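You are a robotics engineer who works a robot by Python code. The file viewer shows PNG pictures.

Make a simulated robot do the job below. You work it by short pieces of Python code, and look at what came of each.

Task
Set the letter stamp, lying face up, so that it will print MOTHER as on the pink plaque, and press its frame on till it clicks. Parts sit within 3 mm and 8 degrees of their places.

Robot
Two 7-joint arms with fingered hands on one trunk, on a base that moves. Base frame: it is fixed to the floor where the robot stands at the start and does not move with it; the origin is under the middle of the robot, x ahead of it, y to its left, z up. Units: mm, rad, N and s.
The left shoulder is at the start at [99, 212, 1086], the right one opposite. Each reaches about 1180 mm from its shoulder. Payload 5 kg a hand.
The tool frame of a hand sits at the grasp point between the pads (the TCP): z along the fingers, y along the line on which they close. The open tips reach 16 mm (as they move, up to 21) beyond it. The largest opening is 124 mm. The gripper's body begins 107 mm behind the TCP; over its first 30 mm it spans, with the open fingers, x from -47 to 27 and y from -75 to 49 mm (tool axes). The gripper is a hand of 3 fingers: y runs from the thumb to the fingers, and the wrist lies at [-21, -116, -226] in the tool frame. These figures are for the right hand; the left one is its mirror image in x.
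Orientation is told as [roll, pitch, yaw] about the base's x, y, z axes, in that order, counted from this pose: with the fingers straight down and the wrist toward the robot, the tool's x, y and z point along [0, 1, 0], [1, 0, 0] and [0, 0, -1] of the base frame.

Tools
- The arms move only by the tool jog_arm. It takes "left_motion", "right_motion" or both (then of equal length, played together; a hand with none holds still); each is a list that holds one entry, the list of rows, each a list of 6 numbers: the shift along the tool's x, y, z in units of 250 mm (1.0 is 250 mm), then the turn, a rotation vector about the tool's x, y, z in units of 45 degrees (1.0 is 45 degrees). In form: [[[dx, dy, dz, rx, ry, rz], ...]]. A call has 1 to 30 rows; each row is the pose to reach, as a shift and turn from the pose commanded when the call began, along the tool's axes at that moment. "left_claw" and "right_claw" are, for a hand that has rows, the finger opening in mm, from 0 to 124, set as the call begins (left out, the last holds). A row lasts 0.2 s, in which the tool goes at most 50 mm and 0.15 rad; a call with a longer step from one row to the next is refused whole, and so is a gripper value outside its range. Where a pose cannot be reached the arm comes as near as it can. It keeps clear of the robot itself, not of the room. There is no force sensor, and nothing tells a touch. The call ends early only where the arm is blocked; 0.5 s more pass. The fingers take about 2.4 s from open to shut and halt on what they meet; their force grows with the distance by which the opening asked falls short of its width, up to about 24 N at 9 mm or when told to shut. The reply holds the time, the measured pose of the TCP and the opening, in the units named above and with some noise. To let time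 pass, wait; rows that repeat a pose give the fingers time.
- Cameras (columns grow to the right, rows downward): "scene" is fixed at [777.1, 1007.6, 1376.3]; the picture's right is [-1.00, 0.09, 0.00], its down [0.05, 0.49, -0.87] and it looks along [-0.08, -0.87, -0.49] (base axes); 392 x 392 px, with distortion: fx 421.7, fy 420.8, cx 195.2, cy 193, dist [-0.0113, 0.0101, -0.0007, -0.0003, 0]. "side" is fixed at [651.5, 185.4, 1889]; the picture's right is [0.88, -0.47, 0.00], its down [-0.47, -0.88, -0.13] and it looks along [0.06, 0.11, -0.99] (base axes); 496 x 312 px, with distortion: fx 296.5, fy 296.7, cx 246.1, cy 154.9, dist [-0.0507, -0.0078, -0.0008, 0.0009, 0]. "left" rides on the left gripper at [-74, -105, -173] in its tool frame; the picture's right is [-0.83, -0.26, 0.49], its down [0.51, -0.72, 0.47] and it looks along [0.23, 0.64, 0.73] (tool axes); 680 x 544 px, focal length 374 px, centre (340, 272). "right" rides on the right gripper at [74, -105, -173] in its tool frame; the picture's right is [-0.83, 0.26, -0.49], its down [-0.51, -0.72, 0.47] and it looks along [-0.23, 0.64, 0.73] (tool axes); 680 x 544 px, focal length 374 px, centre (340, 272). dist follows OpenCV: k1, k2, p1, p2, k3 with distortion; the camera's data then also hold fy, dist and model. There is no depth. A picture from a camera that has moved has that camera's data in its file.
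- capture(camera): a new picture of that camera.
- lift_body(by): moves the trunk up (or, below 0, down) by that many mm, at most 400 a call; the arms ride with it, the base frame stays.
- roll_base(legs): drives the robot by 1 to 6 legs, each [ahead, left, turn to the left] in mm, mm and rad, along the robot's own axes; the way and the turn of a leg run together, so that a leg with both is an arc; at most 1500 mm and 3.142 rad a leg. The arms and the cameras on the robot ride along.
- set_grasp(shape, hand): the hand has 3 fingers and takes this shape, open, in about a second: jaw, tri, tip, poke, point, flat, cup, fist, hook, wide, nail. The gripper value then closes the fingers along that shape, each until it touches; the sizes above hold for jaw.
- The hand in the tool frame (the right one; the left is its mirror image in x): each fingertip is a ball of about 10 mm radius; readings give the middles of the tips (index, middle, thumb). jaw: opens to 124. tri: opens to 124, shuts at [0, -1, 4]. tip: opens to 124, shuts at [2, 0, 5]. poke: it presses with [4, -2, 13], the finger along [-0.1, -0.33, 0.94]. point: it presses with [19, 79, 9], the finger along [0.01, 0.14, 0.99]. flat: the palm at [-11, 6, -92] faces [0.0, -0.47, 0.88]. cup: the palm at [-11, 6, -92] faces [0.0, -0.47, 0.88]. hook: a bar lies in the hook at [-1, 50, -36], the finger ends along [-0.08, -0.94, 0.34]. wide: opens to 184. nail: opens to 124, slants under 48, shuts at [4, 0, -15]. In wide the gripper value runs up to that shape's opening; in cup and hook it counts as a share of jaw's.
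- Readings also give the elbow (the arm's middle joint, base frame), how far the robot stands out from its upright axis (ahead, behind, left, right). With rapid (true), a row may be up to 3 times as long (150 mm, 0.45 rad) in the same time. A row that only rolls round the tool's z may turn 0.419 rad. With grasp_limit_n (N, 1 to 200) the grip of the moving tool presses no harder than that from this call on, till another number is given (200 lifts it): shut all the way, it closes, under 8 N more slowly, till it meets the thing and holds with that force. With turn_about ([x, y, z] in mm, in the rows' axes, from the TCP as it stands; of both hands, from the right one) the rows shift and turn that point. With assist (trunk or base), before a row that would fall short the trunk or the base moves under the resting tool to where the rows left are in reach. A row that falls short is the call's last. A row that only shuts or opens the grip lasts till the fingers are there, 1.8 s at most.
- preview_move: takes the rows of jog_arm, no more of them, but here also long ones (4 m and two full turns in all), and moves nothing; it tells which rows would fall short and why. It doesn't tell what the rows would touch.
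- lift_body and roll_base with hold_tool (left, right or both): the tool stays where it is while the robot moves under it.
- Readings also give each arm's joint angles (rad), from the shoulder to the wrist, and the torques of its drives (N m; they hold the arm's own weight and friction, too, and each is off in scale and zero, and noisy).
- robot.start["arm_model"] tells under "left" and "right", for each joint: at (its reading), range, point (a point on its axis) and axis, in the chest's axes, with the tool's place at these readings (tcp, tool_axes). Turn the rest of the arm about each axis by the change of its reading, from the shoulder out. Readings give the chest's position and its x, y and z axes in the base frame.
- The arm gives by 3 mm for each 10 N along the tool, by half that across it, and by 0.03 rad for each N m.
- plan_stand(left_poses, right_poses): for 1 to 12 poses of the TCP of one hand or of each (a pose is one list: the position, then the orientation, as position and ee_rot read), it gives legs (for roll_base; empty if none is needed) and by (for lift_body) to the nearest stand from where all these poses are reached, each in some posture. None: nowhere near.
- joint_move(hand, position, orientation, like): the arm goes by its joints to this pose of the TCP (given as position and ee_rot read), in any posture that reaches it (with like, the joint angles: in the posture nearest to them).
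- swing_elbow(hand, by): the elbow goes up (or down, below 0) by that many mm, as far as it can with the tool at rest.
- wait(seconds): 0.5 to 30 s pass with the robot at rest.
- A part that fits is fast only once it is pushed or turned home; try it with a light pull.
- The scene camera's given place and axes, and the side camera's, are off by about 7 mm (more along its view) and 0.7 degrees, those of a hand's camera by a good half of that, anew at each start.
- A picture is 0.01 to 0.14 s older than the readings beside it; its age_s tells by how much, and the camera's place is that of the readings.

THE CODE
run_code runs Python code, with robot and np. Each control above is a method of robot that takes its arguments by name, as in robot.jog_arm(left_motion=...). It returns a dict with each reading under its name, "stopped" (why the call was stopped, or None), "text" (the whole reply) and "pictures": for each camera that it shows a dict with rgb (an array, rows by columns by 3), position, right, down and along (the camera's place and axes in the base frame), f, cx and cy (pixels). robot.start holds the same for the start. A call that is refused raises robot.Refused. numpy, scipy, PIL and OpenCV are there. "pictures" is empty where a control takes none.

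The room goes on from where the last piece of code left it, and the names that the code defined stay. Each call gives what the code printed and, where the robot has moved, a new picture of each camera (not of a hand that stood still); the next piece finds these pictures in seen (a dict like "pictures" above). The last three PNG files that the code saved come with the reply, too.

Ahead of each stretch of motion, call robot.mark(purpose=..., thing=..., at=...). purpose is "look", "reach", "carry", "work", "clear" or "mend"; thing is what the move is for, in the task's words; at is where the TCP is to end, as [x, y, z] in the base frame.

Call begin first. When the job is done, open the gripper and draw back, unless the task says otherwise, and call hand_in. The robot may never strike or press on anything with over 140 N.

Request:
begin()

```text
The code runs in /workdir/runs/start0.
clock: 0.0
left_position: [536.4, 541.5, 1129.5]
left_ee_rot: [0.002, -0.001, 0.0]
left_grip_width: 123.6
left_shape: jaw
left_fingertips: [[-9.4, 71.2, 3.9], [16.4, 70.6, 5.2], [-0.3, -71.3, 2.0]]
left_joint angles: [0.661, 1.438, 0.742, 2.032, 1.527, -1.728, 0.374]
left_joint torques: [14.7, 40.0, 12.53, -1.06, -0.3, 1.29, 0.17]
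left_elbow: [124.9, 689.0, 1050.0]
right_position: [743.6, -95.2, 1112.6]
right_ee_rot: [0.0, 0.0, -0.001]
right_grip_width: 123.5
right_shape: jaw
right_fingertips: [[8.6, 71.2, 4.3], [-15.9, 71.8, 4.7], [0.3, -72.0, 2.1]]
right_joint angles: [2.049, 0.532, -0.784, 1.902, 0.977, -2.011, 0.958]
right_joint torques: [39.63, -0.95, 14.18, 0.75, -1.22, 0.73, 0.25]
right_elbow: [524.5, -433.5, 1048.6]
trunk travel left (down, up): [-275.0, 288.0]
robot x, y, heading: [1.7, -2.4, 0.001]
stands out: [839.0, 297.0, 768.0, 525.0]
chest position: [83.3, 1.1, 1097.8]
chest axes: [[0.8074, 0.0, -0.59], [0.0, 1.0, 0.0], [0.59, 0.0, 0.8074]]
at 0 s; pictures: scene, right, left, side
```

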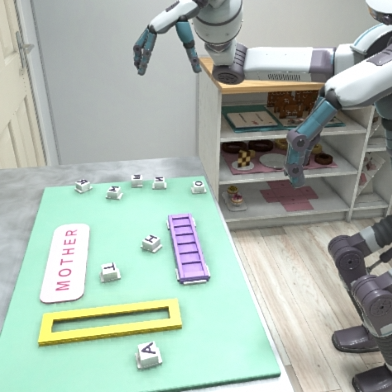

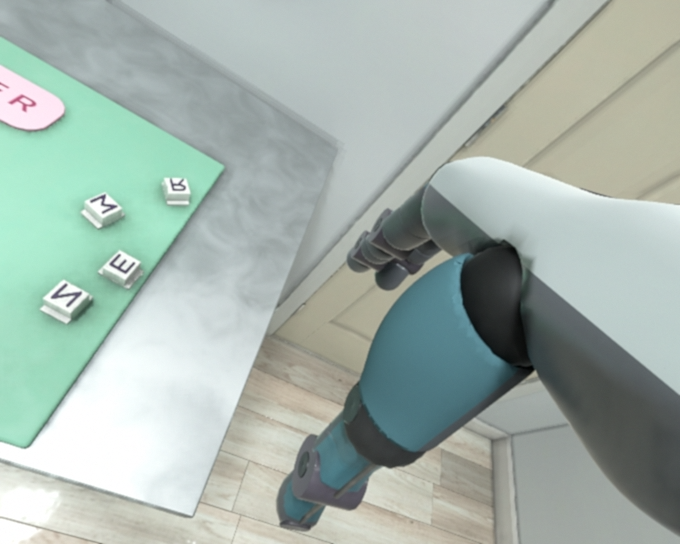

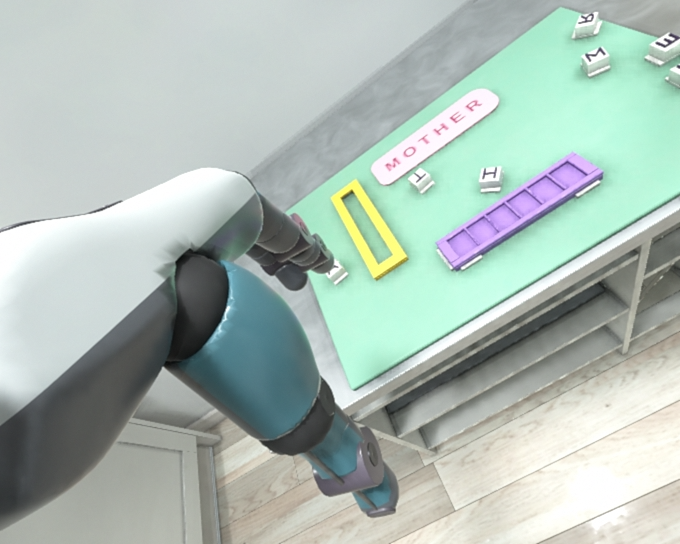

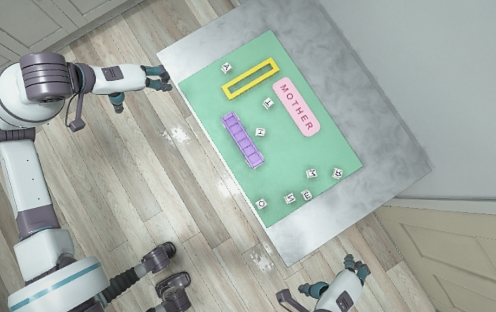

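```python
import numpy as np, cv2
from PIL import Image
S=robot.start
print(S.keys())
for k,p in S['pictures'].items():
    print(k,{kk:(vv if kk!='rgb' else vv.shape) for kk,vv in p.items()})
print(S['arm_model'])
def crop(p,box,sc,name):
    im=Image.fromarray(p['rgb']).crop(box); im=im.resize((im.width*sc,im.height*sc),Image.BICUBIC); im.save(name)
crop(S['pictures']['scene'],(20,160,260,392),5,'a.png')
crop(S['pictures']['left'],(300,0,680,300),4,'b.png')
crop(S['pictures']['side'],(190,30,380,240),6,'c.png')
```

```text
dict_keys(['stopped', 'text', 'clock', 'left_position', 'left_ee_rot', 'left_grip_width', 'left_shape', 'left_fingertips', 'left_joint angles', 'left_joint torques', 'left_elbow', 'right_position', 'right_ee_rot', 'right_grip_width', 'right_shape', 'right_fingertips', 'right_joint angles', 'right_joint torques', 'right_elbow', 'trunk travel left (down, up)', 'robot x, y, heading', 'stands out', 'chest position', 'chest axes', 'pictures', 'arm_model'])
scene {'position': array([ 777.1, 1007.6, 1376.3]), 'right': array([-0.9957,  0.0926,  0.    ]), 'down': array([ 0.0456,  0.4904, -0.8703]), 'along': array([-0.0806, -0.8666, -0.4925]), 'f': 421.7, 'cx': 195.2, 'cy': 193.0, 'fy': 420.8, 'dist': array([-0.0113,  0.0101, -0.0007, -0.0003,  0.    ]), 'model': 'radial', 'age_s': 0.114, 'rgb': (392, 392, 3)}
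right {'position': array([ 638.6,  -21.9, 1285.9]), 'right': array([ 0.2614, -0.8303,  0.4921]), 'down': array([-0.7211, -0.5069, -0.4723]), 'along': array([ 0.6417, -0.2315, -0.7313]), 'f': 373.5, 'cx': 340.0, 'cy': 272.0, 'age_s': 0.123, 'rgb': (544, 680, 3)}
left {'position': array([ 434.1,  467.8, 1299.8]), 'right': array([-0.2627, -0.8299, -0.4923]), 'down': array([-0.7212,  0.5078, -0.4711]), 'along': array([ 0.6409,  0.2312, -0.732 ]), 'f': 373.5, 'cx': 340.0, 'cy': 272.0, 'age_s': 0.131, 'rgb': (544, 680, 3)}
side {'position': array([ 651.5,  185.4, 1889. ]), 'right': array([ 0.8831, -0.4693,  0.    ]), 'down': array([-0.4654, -0.8759, -0.1273]), 'along': array([ 0.0597,  0.1124, -0.9919]), 'f': 296.5, 'cx': 246.1, 'cy': 154.9, 'fy': 296.7, 'dist': array([-0.0507, -0.0078, -0.0008,  0.0009,  0.    ]), 'model': 'radial', 'age_s': 0.13, 'rgb': (312, 496, 3)}
{'left': {'at': [0.662, 1.43815, 0.74124, 2.03174, 1.52751, -1.72805, 0.37402], 'range': [[-1.15192, 2.96706], [-0.40143, 2.56563], [-2.56563, 2.56563], [0.03491, 2.51327], [-2.86234, 2.86234], [-2.00713, 2.00713], [-3.00197, 3.00197]], 'point': [[20.0, 127.9, 0.0], [20.0, 211.7, 0.0], [31.7, 354.0, -15.0], [65.0, 689.1, -14.6], [86.8, 671.4, 128.4], [121.8, 563.0, 406.3], [174.4, 563.0, 390.3]], 'axis': [[0.0, -1.0, 0.0], [0.7888, 0.0, 0.6147], [-0.0812, -0.9912, 0.1043], [0.982, -0.0975, -0.1617], [-0.1165, 0.361, -0.9253], [-0.1059, -0.9308, -0.3498], [-0.9571, 0.0, 0.2898]], 'slides': [False, False, False, False, False, False, False], 'tcp': [348.3, 541.7, 292.5], 'tool_axes': [[0.0, 1.0, 0.0001], [0.8074, -0.0001, 0.59], [0.59, 0.0001, -0.8074]]}, 'right': {'at': [2.04937, 0.5332, -0.78365, 1.90241, 0.97738, -2.0101, 0.95766], 'range': [[-1.15192, 2.96706], [-0.40143, 2.56563], [-2.56563, 2.56563], [0.03491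, 2.51327], [-2.86234, 2.86234], [-2.00713, 2.00713], [-3.00197, 3.00197]], 'point': [[20.0, -128.0, 0.0], [20.0, -211.7, 0.0], [129.7, -284.7, 56.9], [385.4, -433.0, 218.2], [375.1, -338.6, 328.8], [298.2, -116.3, 515.5], [350.8, -116.3, 499.5]], 'axis': [[0.0, -1.0, 0.0], [0.4605, 0.0, -0.8877], [0.7645, -0.5083, 0.3966], [-0.6446, -0.61, 0.4609], [-0.2561, 0.7403, 0.6216], [0.2367, -0.5754, 0.7829], [0.9572, -0.0001, -0.2895]], 'slides': [False, False, False, False, False, False, False], 'tcp': [524.8, -95.0, 401.7], 'tool_axes': [[0.0001, 1.0, 0.0], [0.8073, -0.0001, 0.5902], [0.5902, -0.0001, -0.8073]]}}
at 0 s; pictures: a.png, b.png, c.png
```

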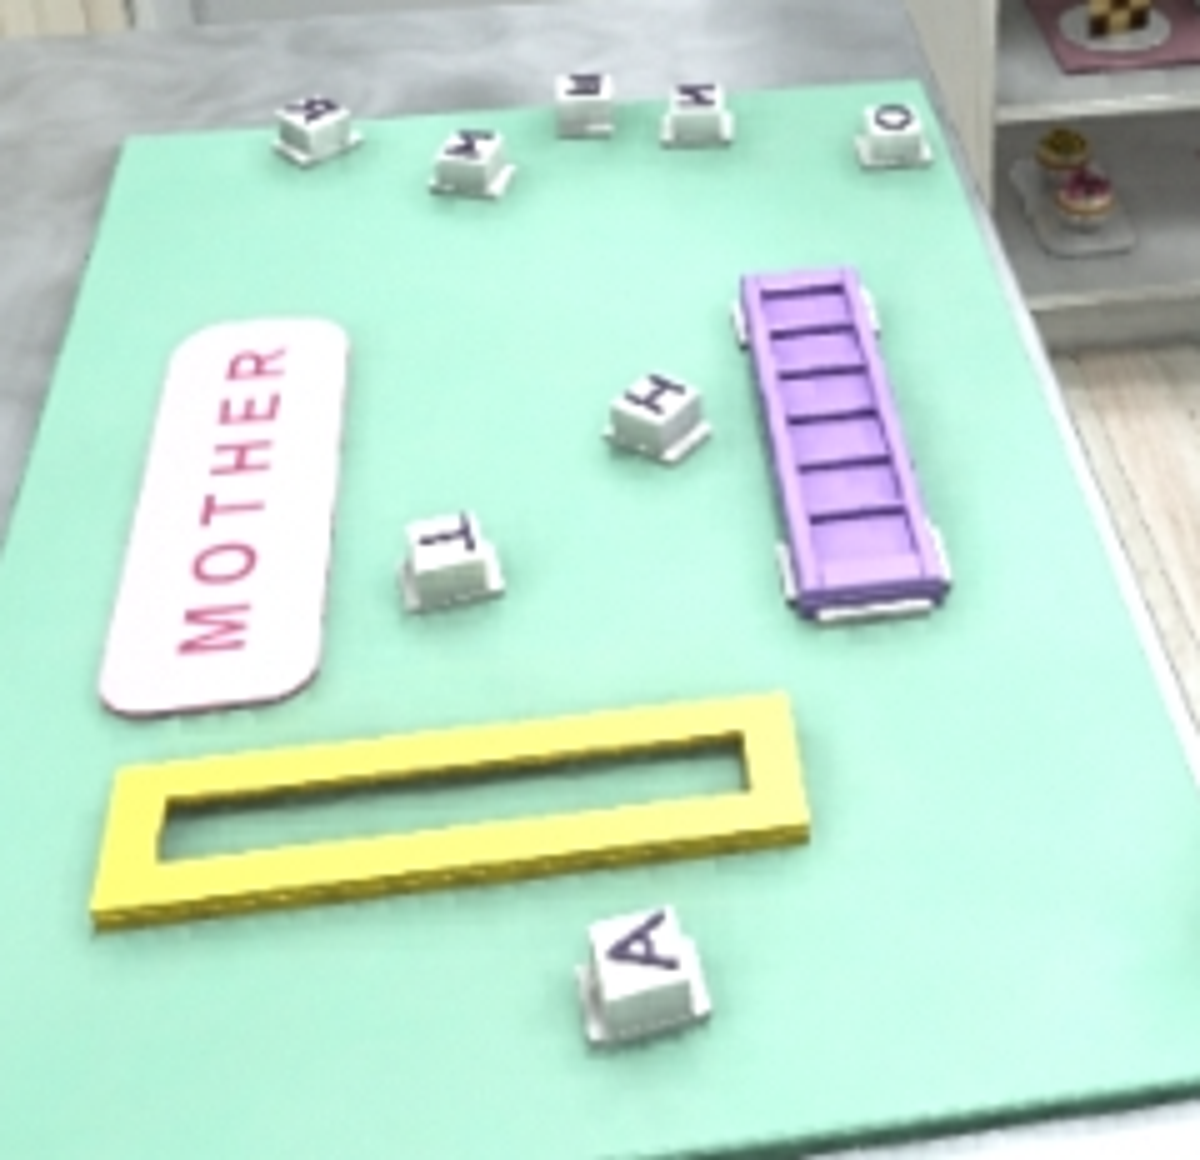

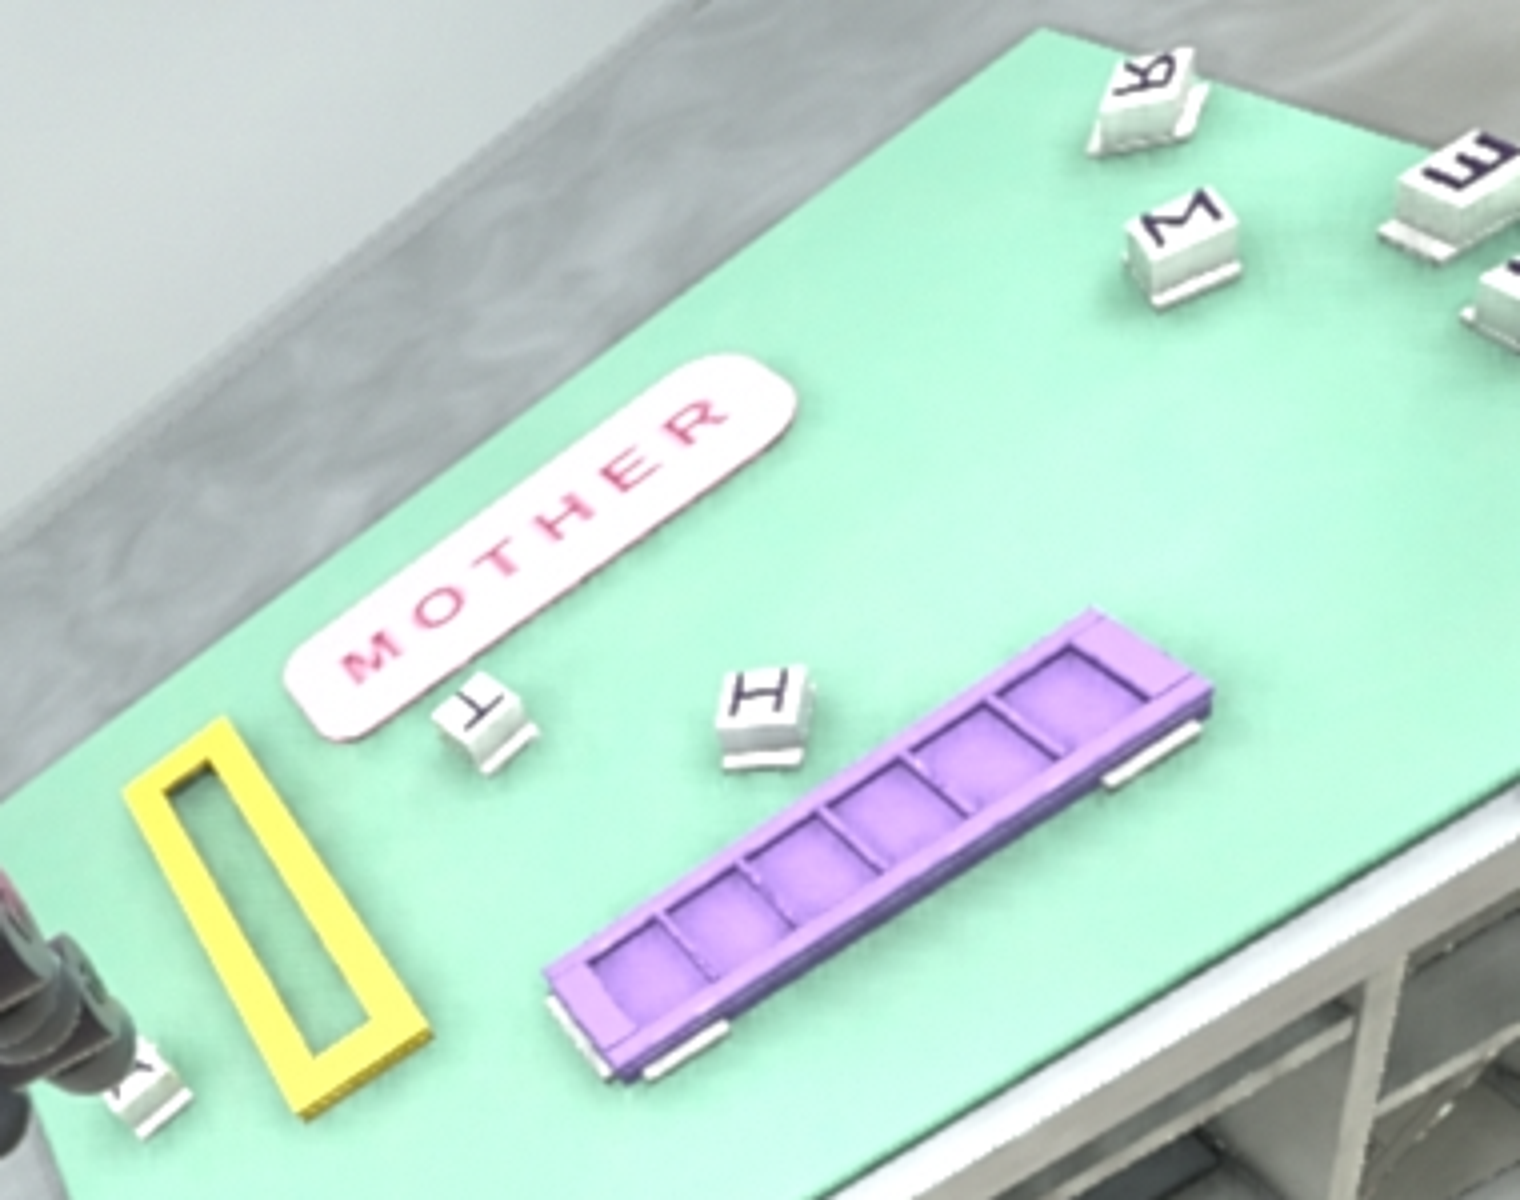

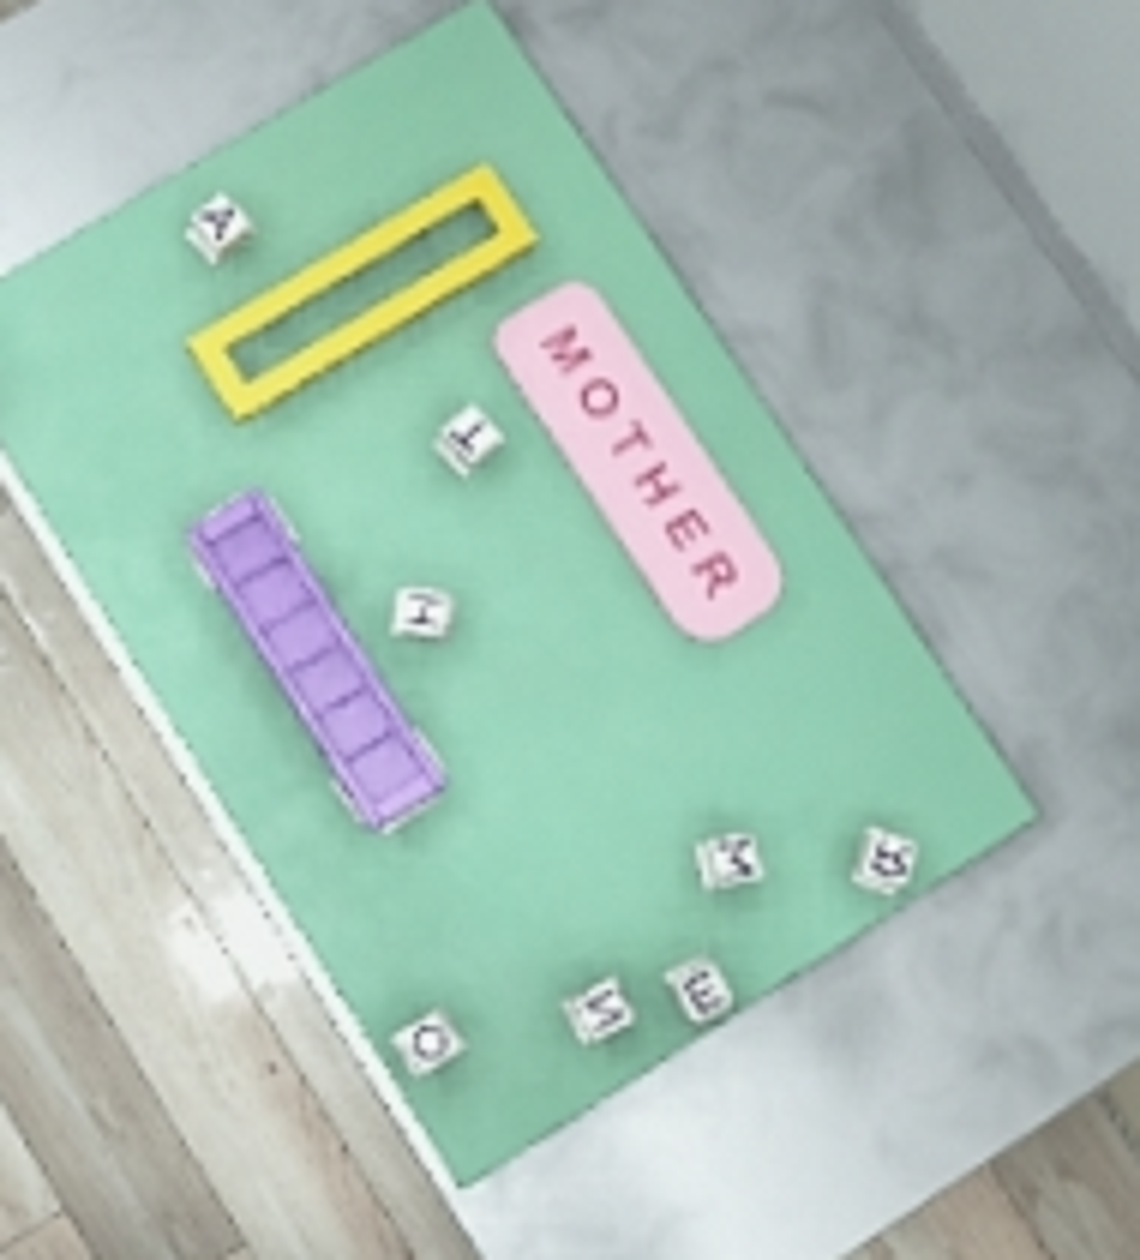

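```python
def avgcap(cam,n=8):
    ps=[robot.capture(camera=cam)['pictures'][cam] for i in range(n)]
    p=dict(ps[-1]); p['rgb']=np.clip(np.mean([q['rgb'].astype(float) for q in ps],0)+.5,0,255).astype(np.uint8)
    for k in ['position','right','down','along']: p[k]=np.mean([q[k] for q in ps],0)
    return p
P0={c:avgcap(c,6) for c in ['scene','side','left','right']}
def Kof(p): return np.array([[p['f'],0,p['cx']],[0,p.get('fy',p['f']),p['cy']],[0,0,1.]])
def Rof(p):
    R=np.array([p['right'],p['down'],p['along']]); u,s,vt=np.linalg.svd(R); return u@vt
def dist(p): return np.array(p.get('dist',np.zeros(5)),float)
def ray(p,uv):
    x=cv2.undistortPoints(np.array(uv,float).reshape(-1,1,2),Kof(p),dist(p)).reshape(-1,2)
    d=np.c_[x,np.ones(len(x))]@Rof(p); return d/np.linalg.norm(d,axis=1,keepdims=True)
def proj(p,X):
    X=np.array(X,float).reshape(-1,3); c=(X-p['position'])@Rof(p).T
    x=c[:,0]/c[:,2]; y=c[:,1]/c[:,2]; k1,k2,p1,p2,k3=dist(p); r2=x*x+y*y
    f=1+k1*r2+k2*r2**2+k3*r2**3
    xd=x*f+2*p1*x*y+p2*(r2+2*x*x); yd=y*f+p1*(r2+2*y*y)+2*p2*x*y
    return np.c_[xd*p['f']+p['cx'],yd*p.get('fy',p['f'])+p['cy']]
def onz(p,uv,z):
    d=ray(p,uv); t=(z-p['position'][2])/d[:,2]; return p['position']+d*t[:,None]
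def tri(obs):
    A=np.zeros((3,3));b=np.zeros(3)
    for p,uv in obs:
        d=ray(p,uv)[0]; M=np.eye(3)-np.outer(d,d); A+=M; b+=M@p['position']
    X=np.linalg.solve(A,b); return X,[np.round(proj(p,X)[0]-uv,1) for p,uv in obs]
def cp(o,sc,u,v): return np.array([o[0]+(u+.5)/sc-.5,o[1]+(v+.5)/sc-.5])
sc=lambda u,v:(P0['scene'],cp((20,160),5,u,v)); lf=lambda u,v:(P0['left'],cp((300,0),4,u,v)); sd=lambda u,v:(P0['side'],cp((190,30),6,u,v)); rt=lambda u,v:(P0['right'],np.array([u,v],float))
np.set_printoptions(precision=1,suppress=True,linewidth=150)
for n,o in dict(matfr=[sc(125,137),lf(1043,28),sd(1037,815),rt(224,166)],matnr=[sc(920,80),sd(462,1188),rt(28,444)],
  H=[sc(655,393),lf(762,692),sd(422,610)],T=[sc(447,535),lf(478,703),sd(468,436)],M=[sc(470,143),lf(1182,217),sd(735,857),rt(103,206)],
  R=[sc(311,108),lf(1148,75),sd(888,857),rt(177,186)],E=[sc(584,85),lf(1470,162),sd(703,992),rt(123,263)],
  fr1=[sc(787,692),lf(432,1030),sd(241,420)],fr2=[sc(808,822),lf(301,1108),sd(188,343)],fr3=[sc(92,912),lf(123,790),sd(487,162)],fr4=[sc(118,770),lf(222,714),sd(539,236)],
  st1=[sc(741,275),lf(1095,608),sd(445,783)],st2=[sc(856,267),lf(1214,685),sd(378,828)]).items():
    print(n,*tri(o))
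crop(P0['right'],(0,130,260,340),5,'a.png')
crop(P0['left'],(420,130,620,280),7,'b.png')
crop(P0['scene'],(140,200,230,300),12,'c.png')
```

```text
matfr [1056.2   76.6  875.4] [array([1.8, 2.7]), array([ 3. , -4.6]), array([ 1.9, -0.1]), array([-3.6, -1.6])]
matnr [663.3  48.7 880.6] [array([1.1, 0.3]), array([1.9, 0.1]), array([-5.7,  2. ])]
H [795.1 347.6 903.1] [array([3.1, 1.4]), array([ 1.2, -2.3]), array([ 1.1, -1. ])]
T [866.8 424.1 902.1] [array([3.7, 1.4]), array([ 0.1, -1.7]), array([ 1.2, -0.8])]
M [883.4 139.4 898. ] [array([1.4, 2.8]), array([ 4.8, -4.4]), array([ 1.5, -0.1]), array([-4.5, -3.5])]
R [960.4  98.3 897.9] [array([1.9, 3. ]), array([ 3.8, -4.8]), array([ 1.9, -0.1]), array([-3.9, -2.7])]
E [832.5  83.9 898.1] [array([1.3, 2.4]), array([ 6.6, -5.8]), array([ 1.8, -0.7]), array([-5.1, -1.1])]
fr1 [755.  497.4 889.2] [array([2.6, 1.2]), array([ 0.3, -1.9]), array([ 0.6, -0.4])]
fr2 [751.3 552.  890.3] [array([3., 0.]), array([-0.3,  0.3]), array([ 1.3, -0.4])]
fr3 [958.7 568.4 889. ] [array([3.4, 1.2]), array([-1.2, -0.8]), array([ 1. , -0.1])]
fr4 [963.1 513.6 889.9] [array([3.1, 1.3]), array([-0.9, -1.1]), array([ 0.9, -0.2])]
st1 [760.  256.7 895.5] [array([2.5, 1.8]), array([ 3., -4.]), array([ 0.8, -1.2])]
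st2 [713.2 252.7 894.7] [array([1.4, 1.6]), array([ 4.2, -3.9]), array([ 0.3, -1.1])]
at 0 s; pictures: a.png, b.png, c.png
```

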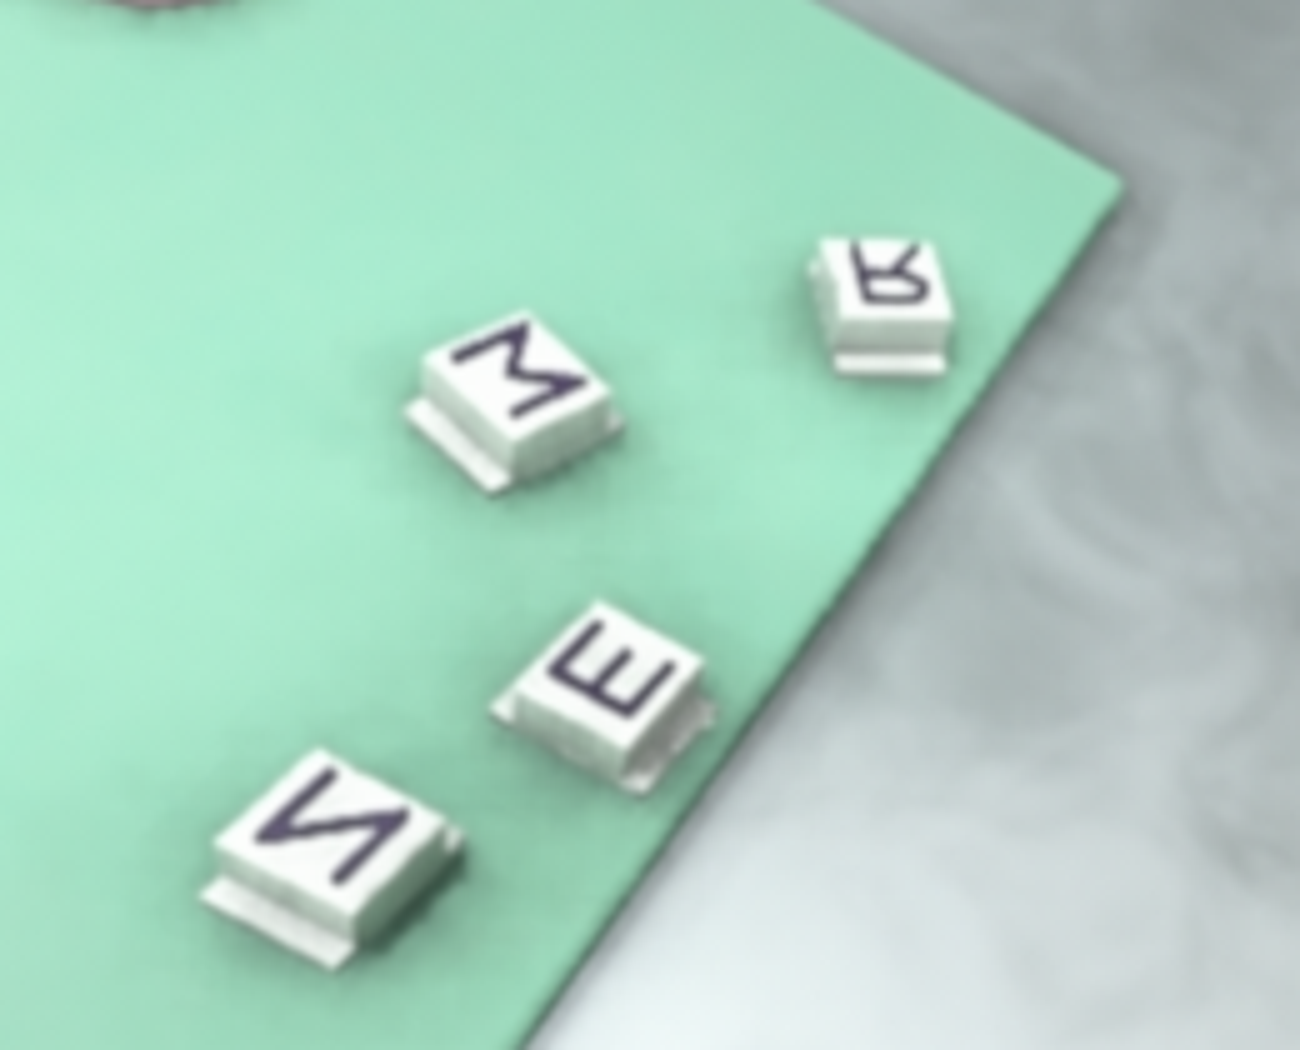

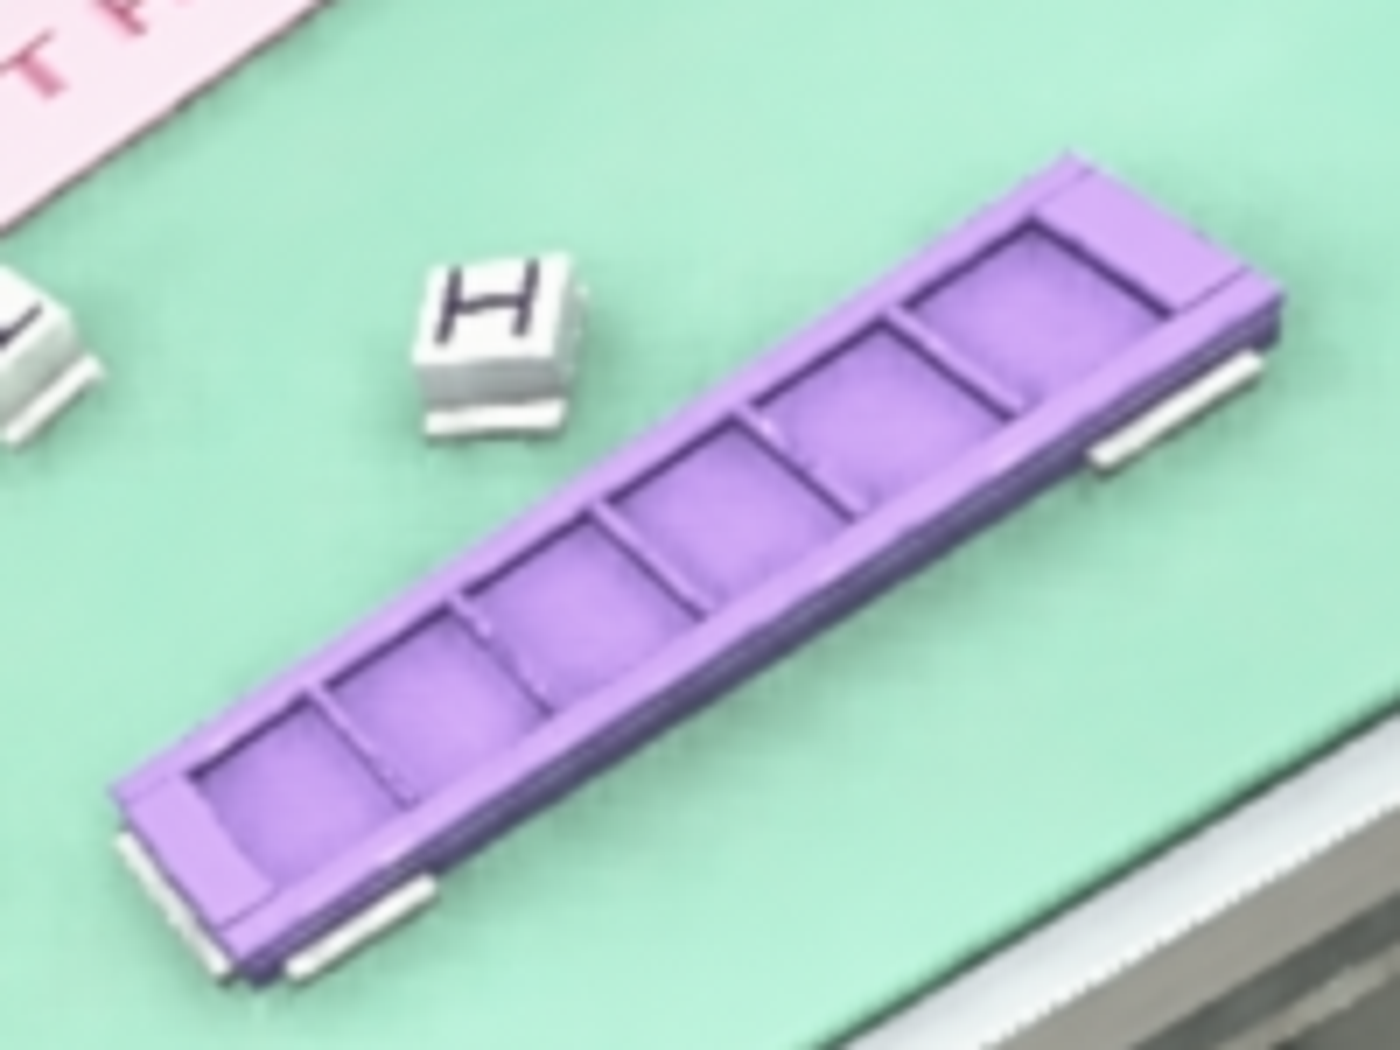

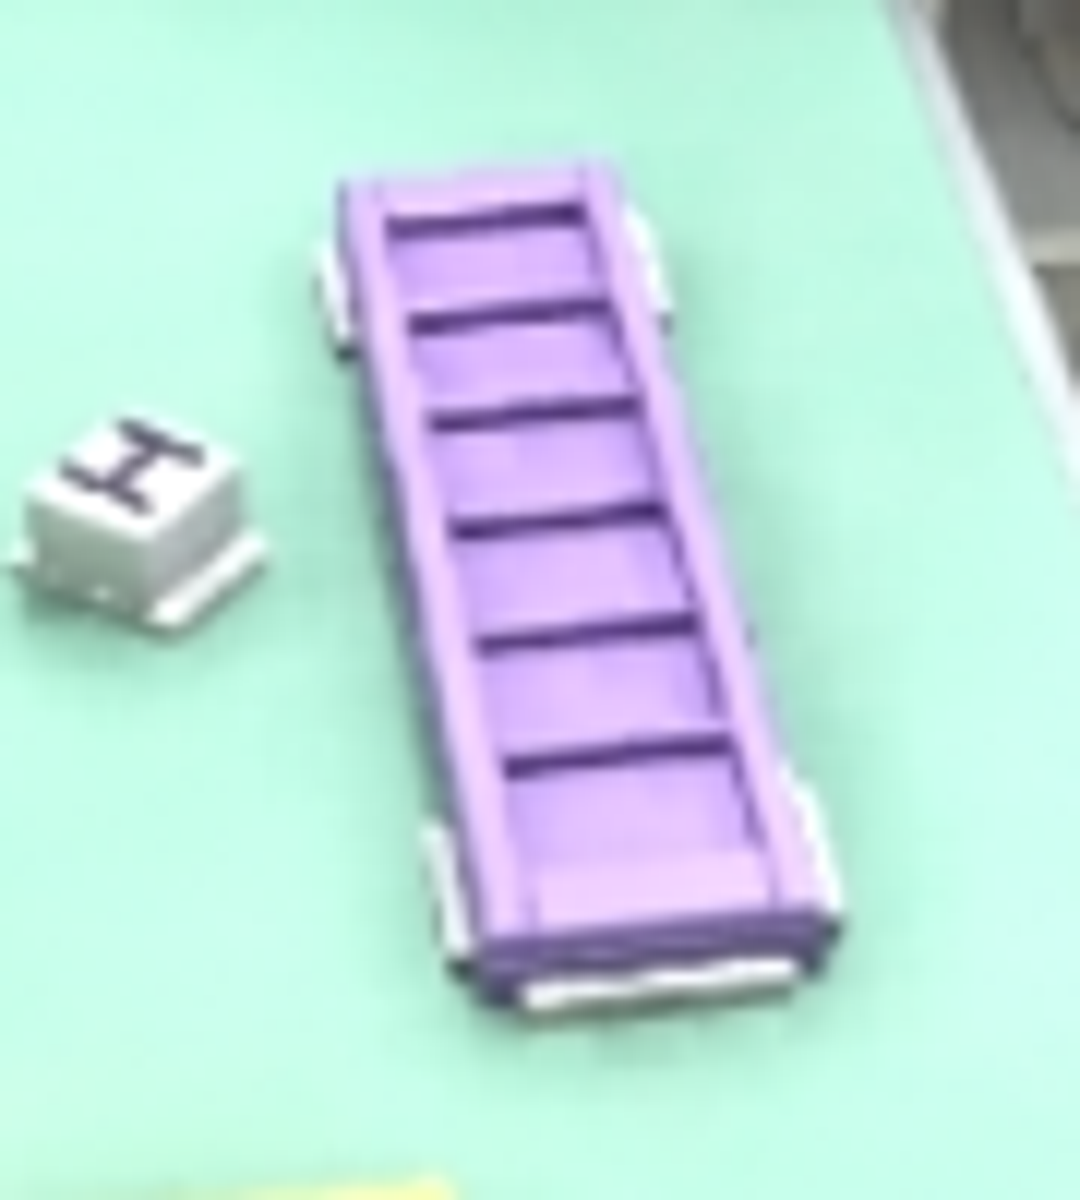

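```python
from scipy.optimize import least_squares
from scipy.spatial.transform import Rotation as Ro
def ortho(p,x0,x1,y0,y1,z,s):
    # x up, y left ; pixel (c,r): y=y1-c/s, x=x1-r/s
    r,c=np.mgrid[0:int((x1-x0)*s),0:int((y1-y0)*s)]
    X=np.c_[(x1-r/s).ravel(),(y1-c/s).ravel(),np.full(r.size,z)]
    uv=proj(p,X).astype(np.float32)
    return cv2.remap(p['rgb'],uv[:,0].reshape(r.shape),uv[:,1].reshape(r.shape),cv2.INTER_CUBIC)
def adj(p,d):
    q=dict(p); R=Rof(p); q['position']=p['position']+np.array(d[:3])@R
    R2=Ro.from_rotvec(d[3:6]).as_matrix().T@R; q['right'],q['down'],q['along']=R2; return q
s2=lambda u,v:('scene',cp((20,160),5,u,v)); l2=lambda u,v:('left',cp((300,0),4,u,v)); d2=lambda u,v:('side',cp((190,30),6,u,v)); r2=lambda u,v:('right',cp((0,130),5,u,v))
l3=lambda u,v:('left',cp((420,130),7,u,v)); s3=lambda u,v:('scene',cp((140,200),12,u,v))
OB=dict(matfr=[s2(125,137),l2(1043,28),d2(1037,815),r2(1126,182)],matnr=[s2(920,80),d2(462,1188),('right',np.array([28,444.]))],
  H=[s3(131,466),l3(487,300),d2(422,610)],T=[s2(447,535),l2(478,703),d2(468,436)],M=[s2(470,143),l2(1182,217),d2(735,857),r2(518,375)],
  R=[s2(311,108),l2(1148,75),d2(888,857),r2(886,277)],E=[s2(584,85),l2(1470,162),d2(703,992),r2(611,669)],N=[s2(697,94),d2(603,1010),r2(332,828)],
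  fr1=[s2(787,692),l2(432,1030),d2(241,420)],fr2=[s2(808,822),l2(301,1108),d2(188,343)],fr3=[s2(92,912),l2(123,790),d2(487,162)],fr4=[s2(118,770),l2(222,714),d2(539,236)],
  st1=[s3(345,180),l3(1070,150),d2(445,783)],st2=[s3(612,160),l3(1286,288),d2(378,828)],st3=[s3(838,905),l3(243,960)],st4=[s3(482,935),l3(108,790)])
cams=['scene','side','left','right']; names=list(OB)
X0=np.array([tri([(P0[c],uv) for c,uv in OB[n]])[0] for n in names])
def res(v):
    r=[];Q={}
    for i,c in enumerate(cams):
        d=v[6*i:6*i+6]; Q[c]=adj(P0[c],d); k=1 if i<2 else .55
        r+=list(d[:3]/(5*k))+list(d[3:]/(0.008*k))
    X=v[24:].reshape(-1,3)
    for n,x in zip(names,X):
        for c,uv in OB[n]: r+=list((proj(Q[c],x)[0]-uv)/.5)
    z=X[2:8,2]; r+=list((z-z.mean())/.3); z=X[8:12,2]; r+=list((z-z.mean())/.3); z=X[12:,2]; r+=list((z-z.mean())/.3); r.append((X[0,2]-X[1,2])/.3)
    return np.array(r)
o=least_squares(res,np.r_[np.zeros(24),X0.ravel()],x_scale='jac',loss='soft_l1')
print(o.cost); D0={c:o.x[6*i:6*i+6] for i,c in enumerate(cams)}
for c in cams: print(c,D0[c][:3],np.degrees(D0[c][3:]).round(2).tolist())
for n,x in zip(names,o.x[24:].reshape(-1,3)): print(n,x)
Q0={c:adj(P0[c],D0[c]) for c in cams}
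zt=o.x[24:].reshape(-1,3)[2:8,2].mean()
Image.fromarray(ortho(Q0['side'],630,1080,30,650,zt,2.2)).save('a.png')
Image.fromarray(ortho(Q0['left'],630,1080,30,650,zt,2.2)).save('b.png')
Image.fromarray(ortho(Q0['scene'],630,1080,30,650,zt,2.2)).save('c.png')
```

```text
15.448191256271485
scene [-1.8  2.6  0.3] [-0.44, 0.12, 0.05]
side [ 0.9 -2.1  2.7] [-0.04, 0.46, 0.2]
left [ 0.4  0.3 -5.9] [0.04, 0.1, -0.05]
right [ 0.  -0.6  0.7] [-0.05, -0.16, -0.04]
matfr [1061.9   73.   869.6]
matnr [666.2  48.8 869.6]
H [802.  344.7 893.3]
T [874.  421.6 893.2]
M [886.8 137.5 893.2]
R [964.2  96.1 893.2]
E [835.2  82.2 893.2]
N [780.1 100.  893.3]
fr1 [759.6 496.8 880.6]
fr2 [757.2 552.  880.6]
fr3 [966.4 567.4 880.6]
fr4 [970.9 511.7 880.7]
st1 [765.  252.9 886.3]
st2 [716.4 249.1 886.1]
st3 [701.6 451.2 886.2]
st4 [752.1 454.7 886.2]
at 0 s; pictures: a.png, b.png, c.png
```

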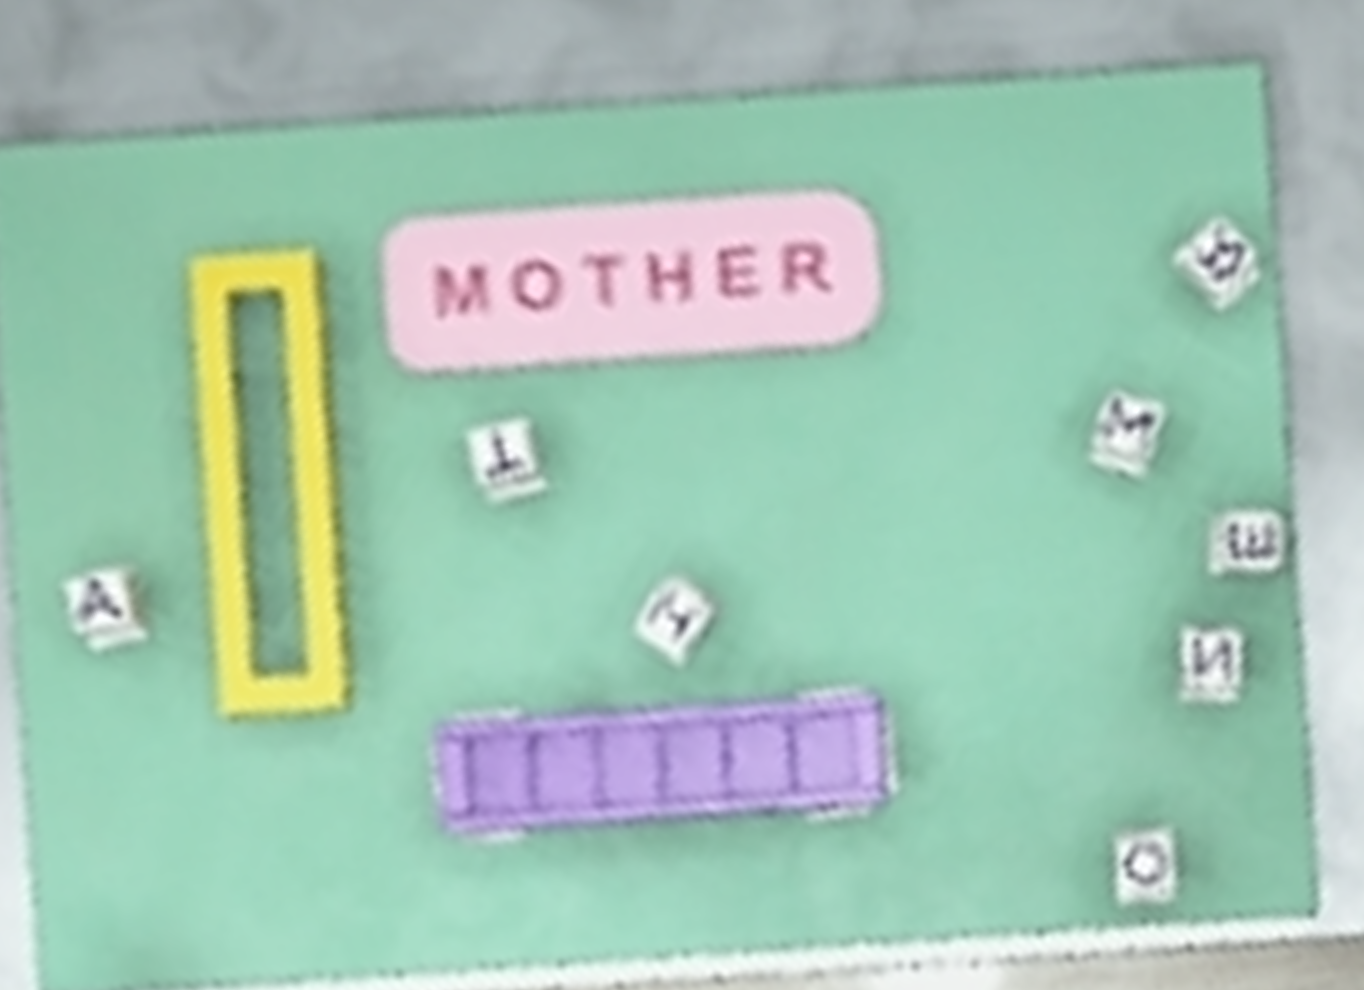

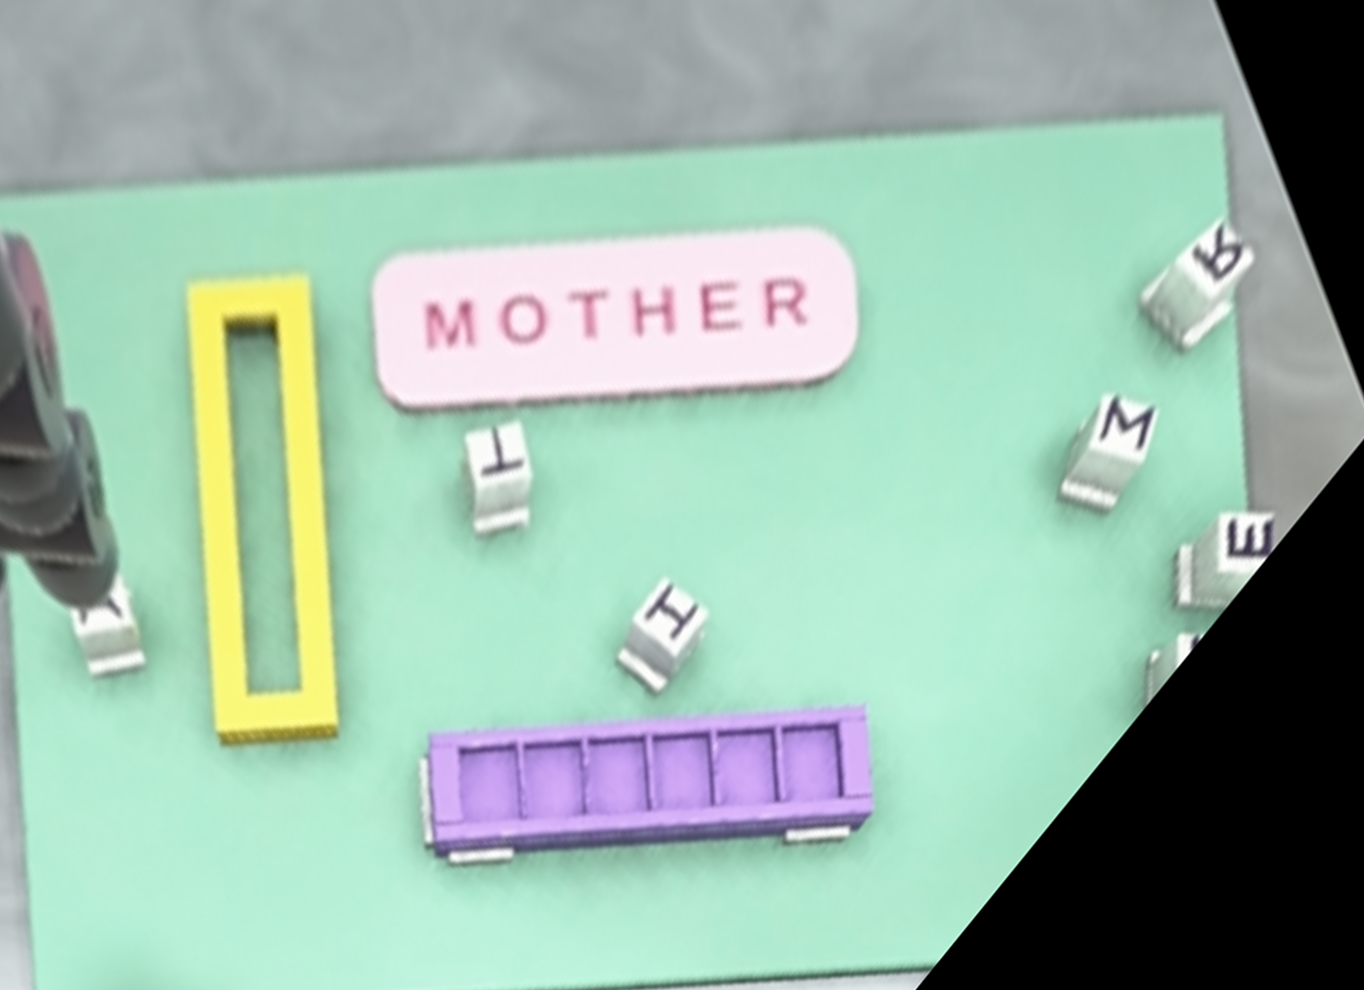

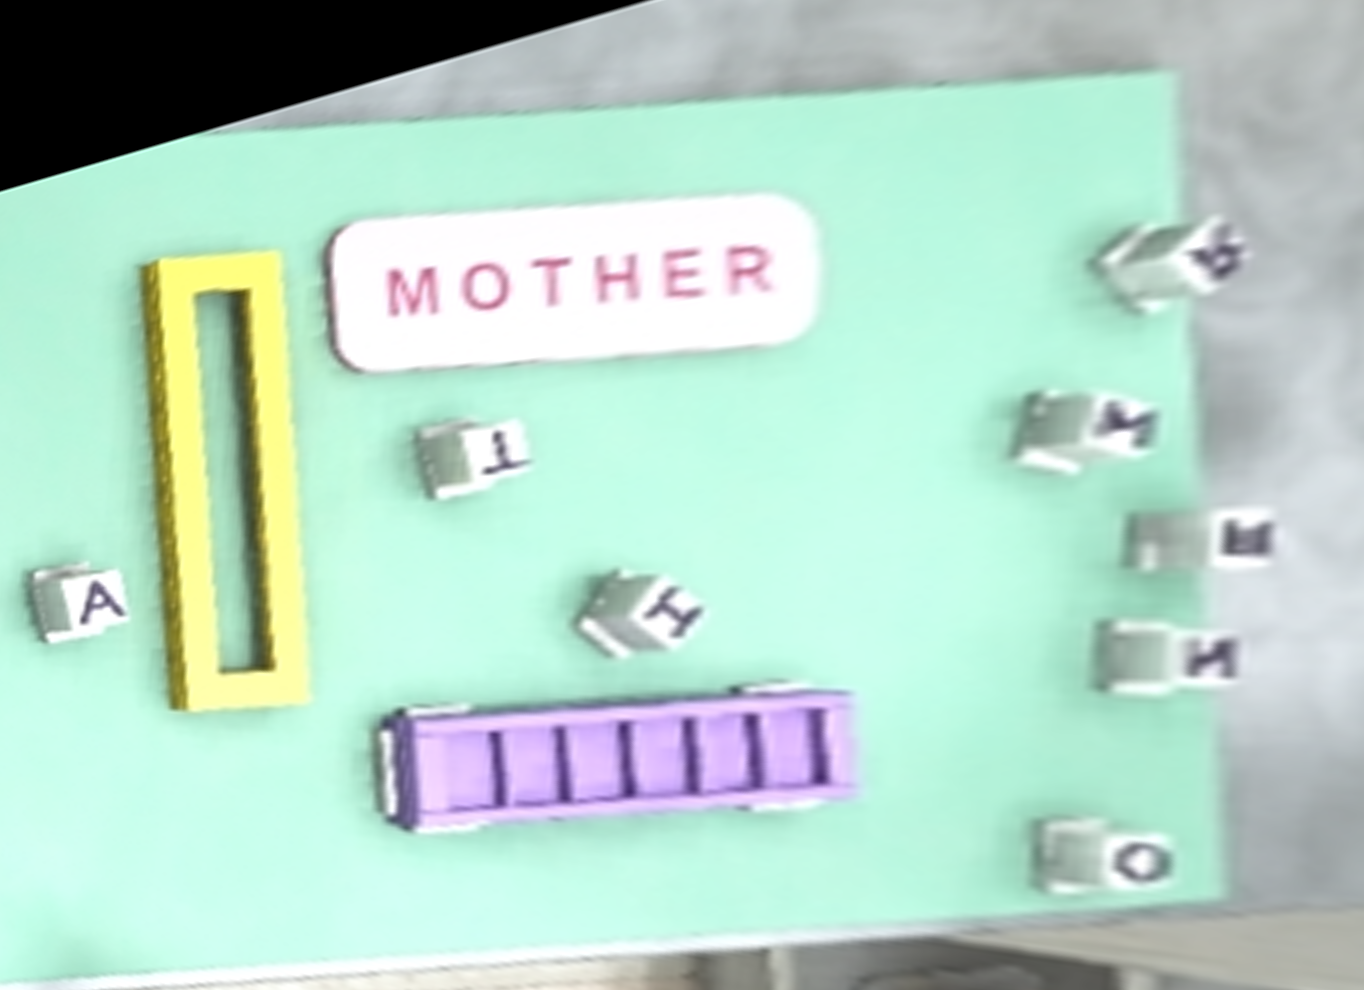

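```python
R0=np.array([[0,1,0],[1,0,0],[0,0,-1.]]).T
def Rtool(rpy): return Ro.from_euler('xyz',rpy).as_matrix()@R0
def Ryaw(deg): return Rtool([0,0,np.radians(deg)])
AM=S['arm_model']
def fk(h,q,cpos,cax):
    m=AM[h]; R=np.eye(3); t=np.zeros(3); pts=[]
    for a,p,d in zip(m['axis'],m['point'],np.array(q)-m['at']):
        a=np.array(a)/np.linalg.norm(a); p=np.array(p); pts.append(R@p+t)
        Ri=Ro.from_rotvec(a*d).as_matrix(); t=t+R@(p-Ri@p); R=R@Ri
    C=np.array(cax).T
    return C@(R@m['tcp']+t)+cpos, C@R@np.array(m['tool_axes']).T, np.array(pts)@C.T+cpos
def ik(h,pos,Rt,q0,cpos=np.array(S['chest position']),cax=S['chest axes'],w=.3):
    lo,hi=np.array(AM[h]['range']).T
    def f(q):
        p,R,_=fk(h,q,cpos,cax); return np.r_[p-pos,200*Ro.from_matrix(R@Rt.T).as_rotvec(),w*(q-q0)]
    o=least_squares(f,np.clip(q0,lo+.021,hi-.021),bounds=(lo+.02,hi-.02)); return o.x,np.linalg.norm(o.fun[:6])
np.set_printoptions(precision=2)
for h in ['left','right']:
  for n,pos in dict(stampT=(733,337,900),stampR=(727,425,900),stampM=(738,278,900),R=(964,96,886),E=(835,82,886),T=(874,421,886),F=(863,532,880)).items():
    ok=[]
    for sgn in (1,-1):
        q=np.array(S[h+'_joint angles'])
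        for y in range(0,200,15):
            q,e=ik(h,np.array(pos),Ryaw(sgn*y),q)
            if e<1: ok.append(sgn*y)
            else: break
    print(h,n,(min(ok),max(ok)) if ok else None)
```

```text
left stampT (-195, 120)
left stampR (-195, 135)
left stampM (-195, 120)
left R None
left E (-90, 15)
left T (-120, 120)
left F (-105, 165)
right stampT (-45, 150)
right stampR (-15, 120)
right stampM (-75, 180)
right R (-75, 90)
right E (-135, 180)
right T None
right F None
at 0 s; pictures: none, as the robot has not moved
```

```python
def state():
    return robot.capture(camera='side')
r=state(); print([k for k in r])
def tool(r,h): return np.array(r[h+'_position']),Rtool(r[h+'_ee_rot'])
def draw(p,box,sc,name=None,segs=(),pts=(),circ=()):
    im=np.array(Image.fromarray(p['rgb']).crop(box).resize(((box[2]-box[0])*sc,(box[3]-box[1])*sc),Image.BICUBIC))
    f=lambda X:((proj(p,X)-box[:2]+.5)*sc-.5)
    for a,b in segs:
        u=f([a,b]); cv2.line(im,tuple(np.round(u[0]*16).astype(int)),tuple(np.round(u[1]*16).astype(int)),(255,0,0),1,cv2.LINE_AA,4)
    for a in pts:
        u=f([a])[0]; cv2.circle(im,tuple(np.round(u).astype(int)),3,(255,0,0),-1)
    for a,rad in circ:
        d=a-p['position']; d/=np.linalg.norm(d); e1=np.cross(d,[.3,.5,.1]); e1/=np.linalg.norm(e1); e2=np.cross(d,e1)
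        t=np.linspace(0,2*np.pi,50); u=f(a+rad*(np.outer(np.cos(t),e1)+np.outer(np.sin(t),e2)))
        cv2.polylines(im,[np.round(u*16).astype(np.int32)],True,(255,255,0),1,cv2.LINE_AA,4)
    if name: Image.fromarray(im).save(name)
    return im
for h,nm in (('right','a.png'),('left','b.png')):
    t,R=tool(S,h); tips=[t+R@np.array(x) for x in S[h+'_fingertips']]
    draw(P0[h],(240,180,460,544),4,nm,circ=[(x,10) for x in tips])
def rows_from(t0,R0_,poses):
    return [list(np.r_[R0_.T@(np.array(p)-t0)/250,Ro.from_matrix(R0_.T@R).as_rotvec()/(np.pi/4)]) for p,R in poses]
def prev(h,pl,r=None):
    r=r or state(); t,R=tool(r,h)
    print(robot.preview_move(**{h+'_motion':[rows_from(t,R,[(p[:3],Ryaw(p[3])) for p in pl])]})['text'])
prev('right',[(688,130,950,3),(688,130,888,3),(736,307,940,4),(736,307,900,4),(887,137,940,-20),(887,137,888,-20),(738,278,940,4),(964,96,940,-48),(964,96,888,-48),(850,250,950,20),(727,425,940,94),(727,425,900,94),(780,250,950,0),(835,82,940,-90),(835,82,888,-90),(729,395,940,4),(729,395,900,4)])
prev('left',[(802,345,950,-35),(802,345,888,-35),(731,366,940,4),(874,421,940,11),(874,421,888,11),(800,380,950,-80),(733,337,940,-176),(733,337,900,-176),(863,532,940,-86),(863,532,880,-86),(733,352,940,4)])
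```

```text
['stopped', 'text', 'taken', 'pictures']
Traceback (most recent call last):
  File "code5", line 27, in <module>
    prev('right',[(688,130,950,3),(688,130,888,3),(736,307,940,4),(736,307,900,4),(887,137,940,-20),(887,137,888,-20),(738,278,940,4),(964,96,940,-48),(964,96,888,-48),(850,250,950,20),(727,425,940,94),(727,425,900,94),(780,250,950,0),(835,82,940,-90),(835,82,888,-90),(729,395,940,4),(729,395,900,4)])
    ~~~~^^^^^^^^^^^^^^^^^^^^^^^^^^^^^^^^^^^^^^^^^^^^^^^^^^^^^^^^^^^^^^^^^^^^^^^^^^^^^^^^^^^^^^^^^^^^^^^^^^^^^^^^^^^^^^^^^^^^^^^^^^^^^^^^^^^^^^^^^^^^^^^^^^^^^^^^^^^^^^^^^^^^^^^^^^^^^^^^^^^^^^^^^^^^^^^^^^^^^^^^^^^^^^^^^^^^^^^^^^^^^^^^^^^^^^^^^^^^^^^^^^^^^^^^^^^^^^^^^^^^^^^^^^^^^^^^^^^^^^^^^^^^^^^^^^^^^^
  File "code5", line 25, in prev
    r=r or state(); t,R=tool(r,h)
                        ~~~~^^^^^
  File "code5", line 5, in tool
    def tool(r,h): return np.array(r[h+'_position']),Rtool(r[h+'_ee_rot'])
                                   ~^^^^^^^^^^^^^^^
KeyError: 'right_position'
at 0 s; pictures: a.png, b.png
```

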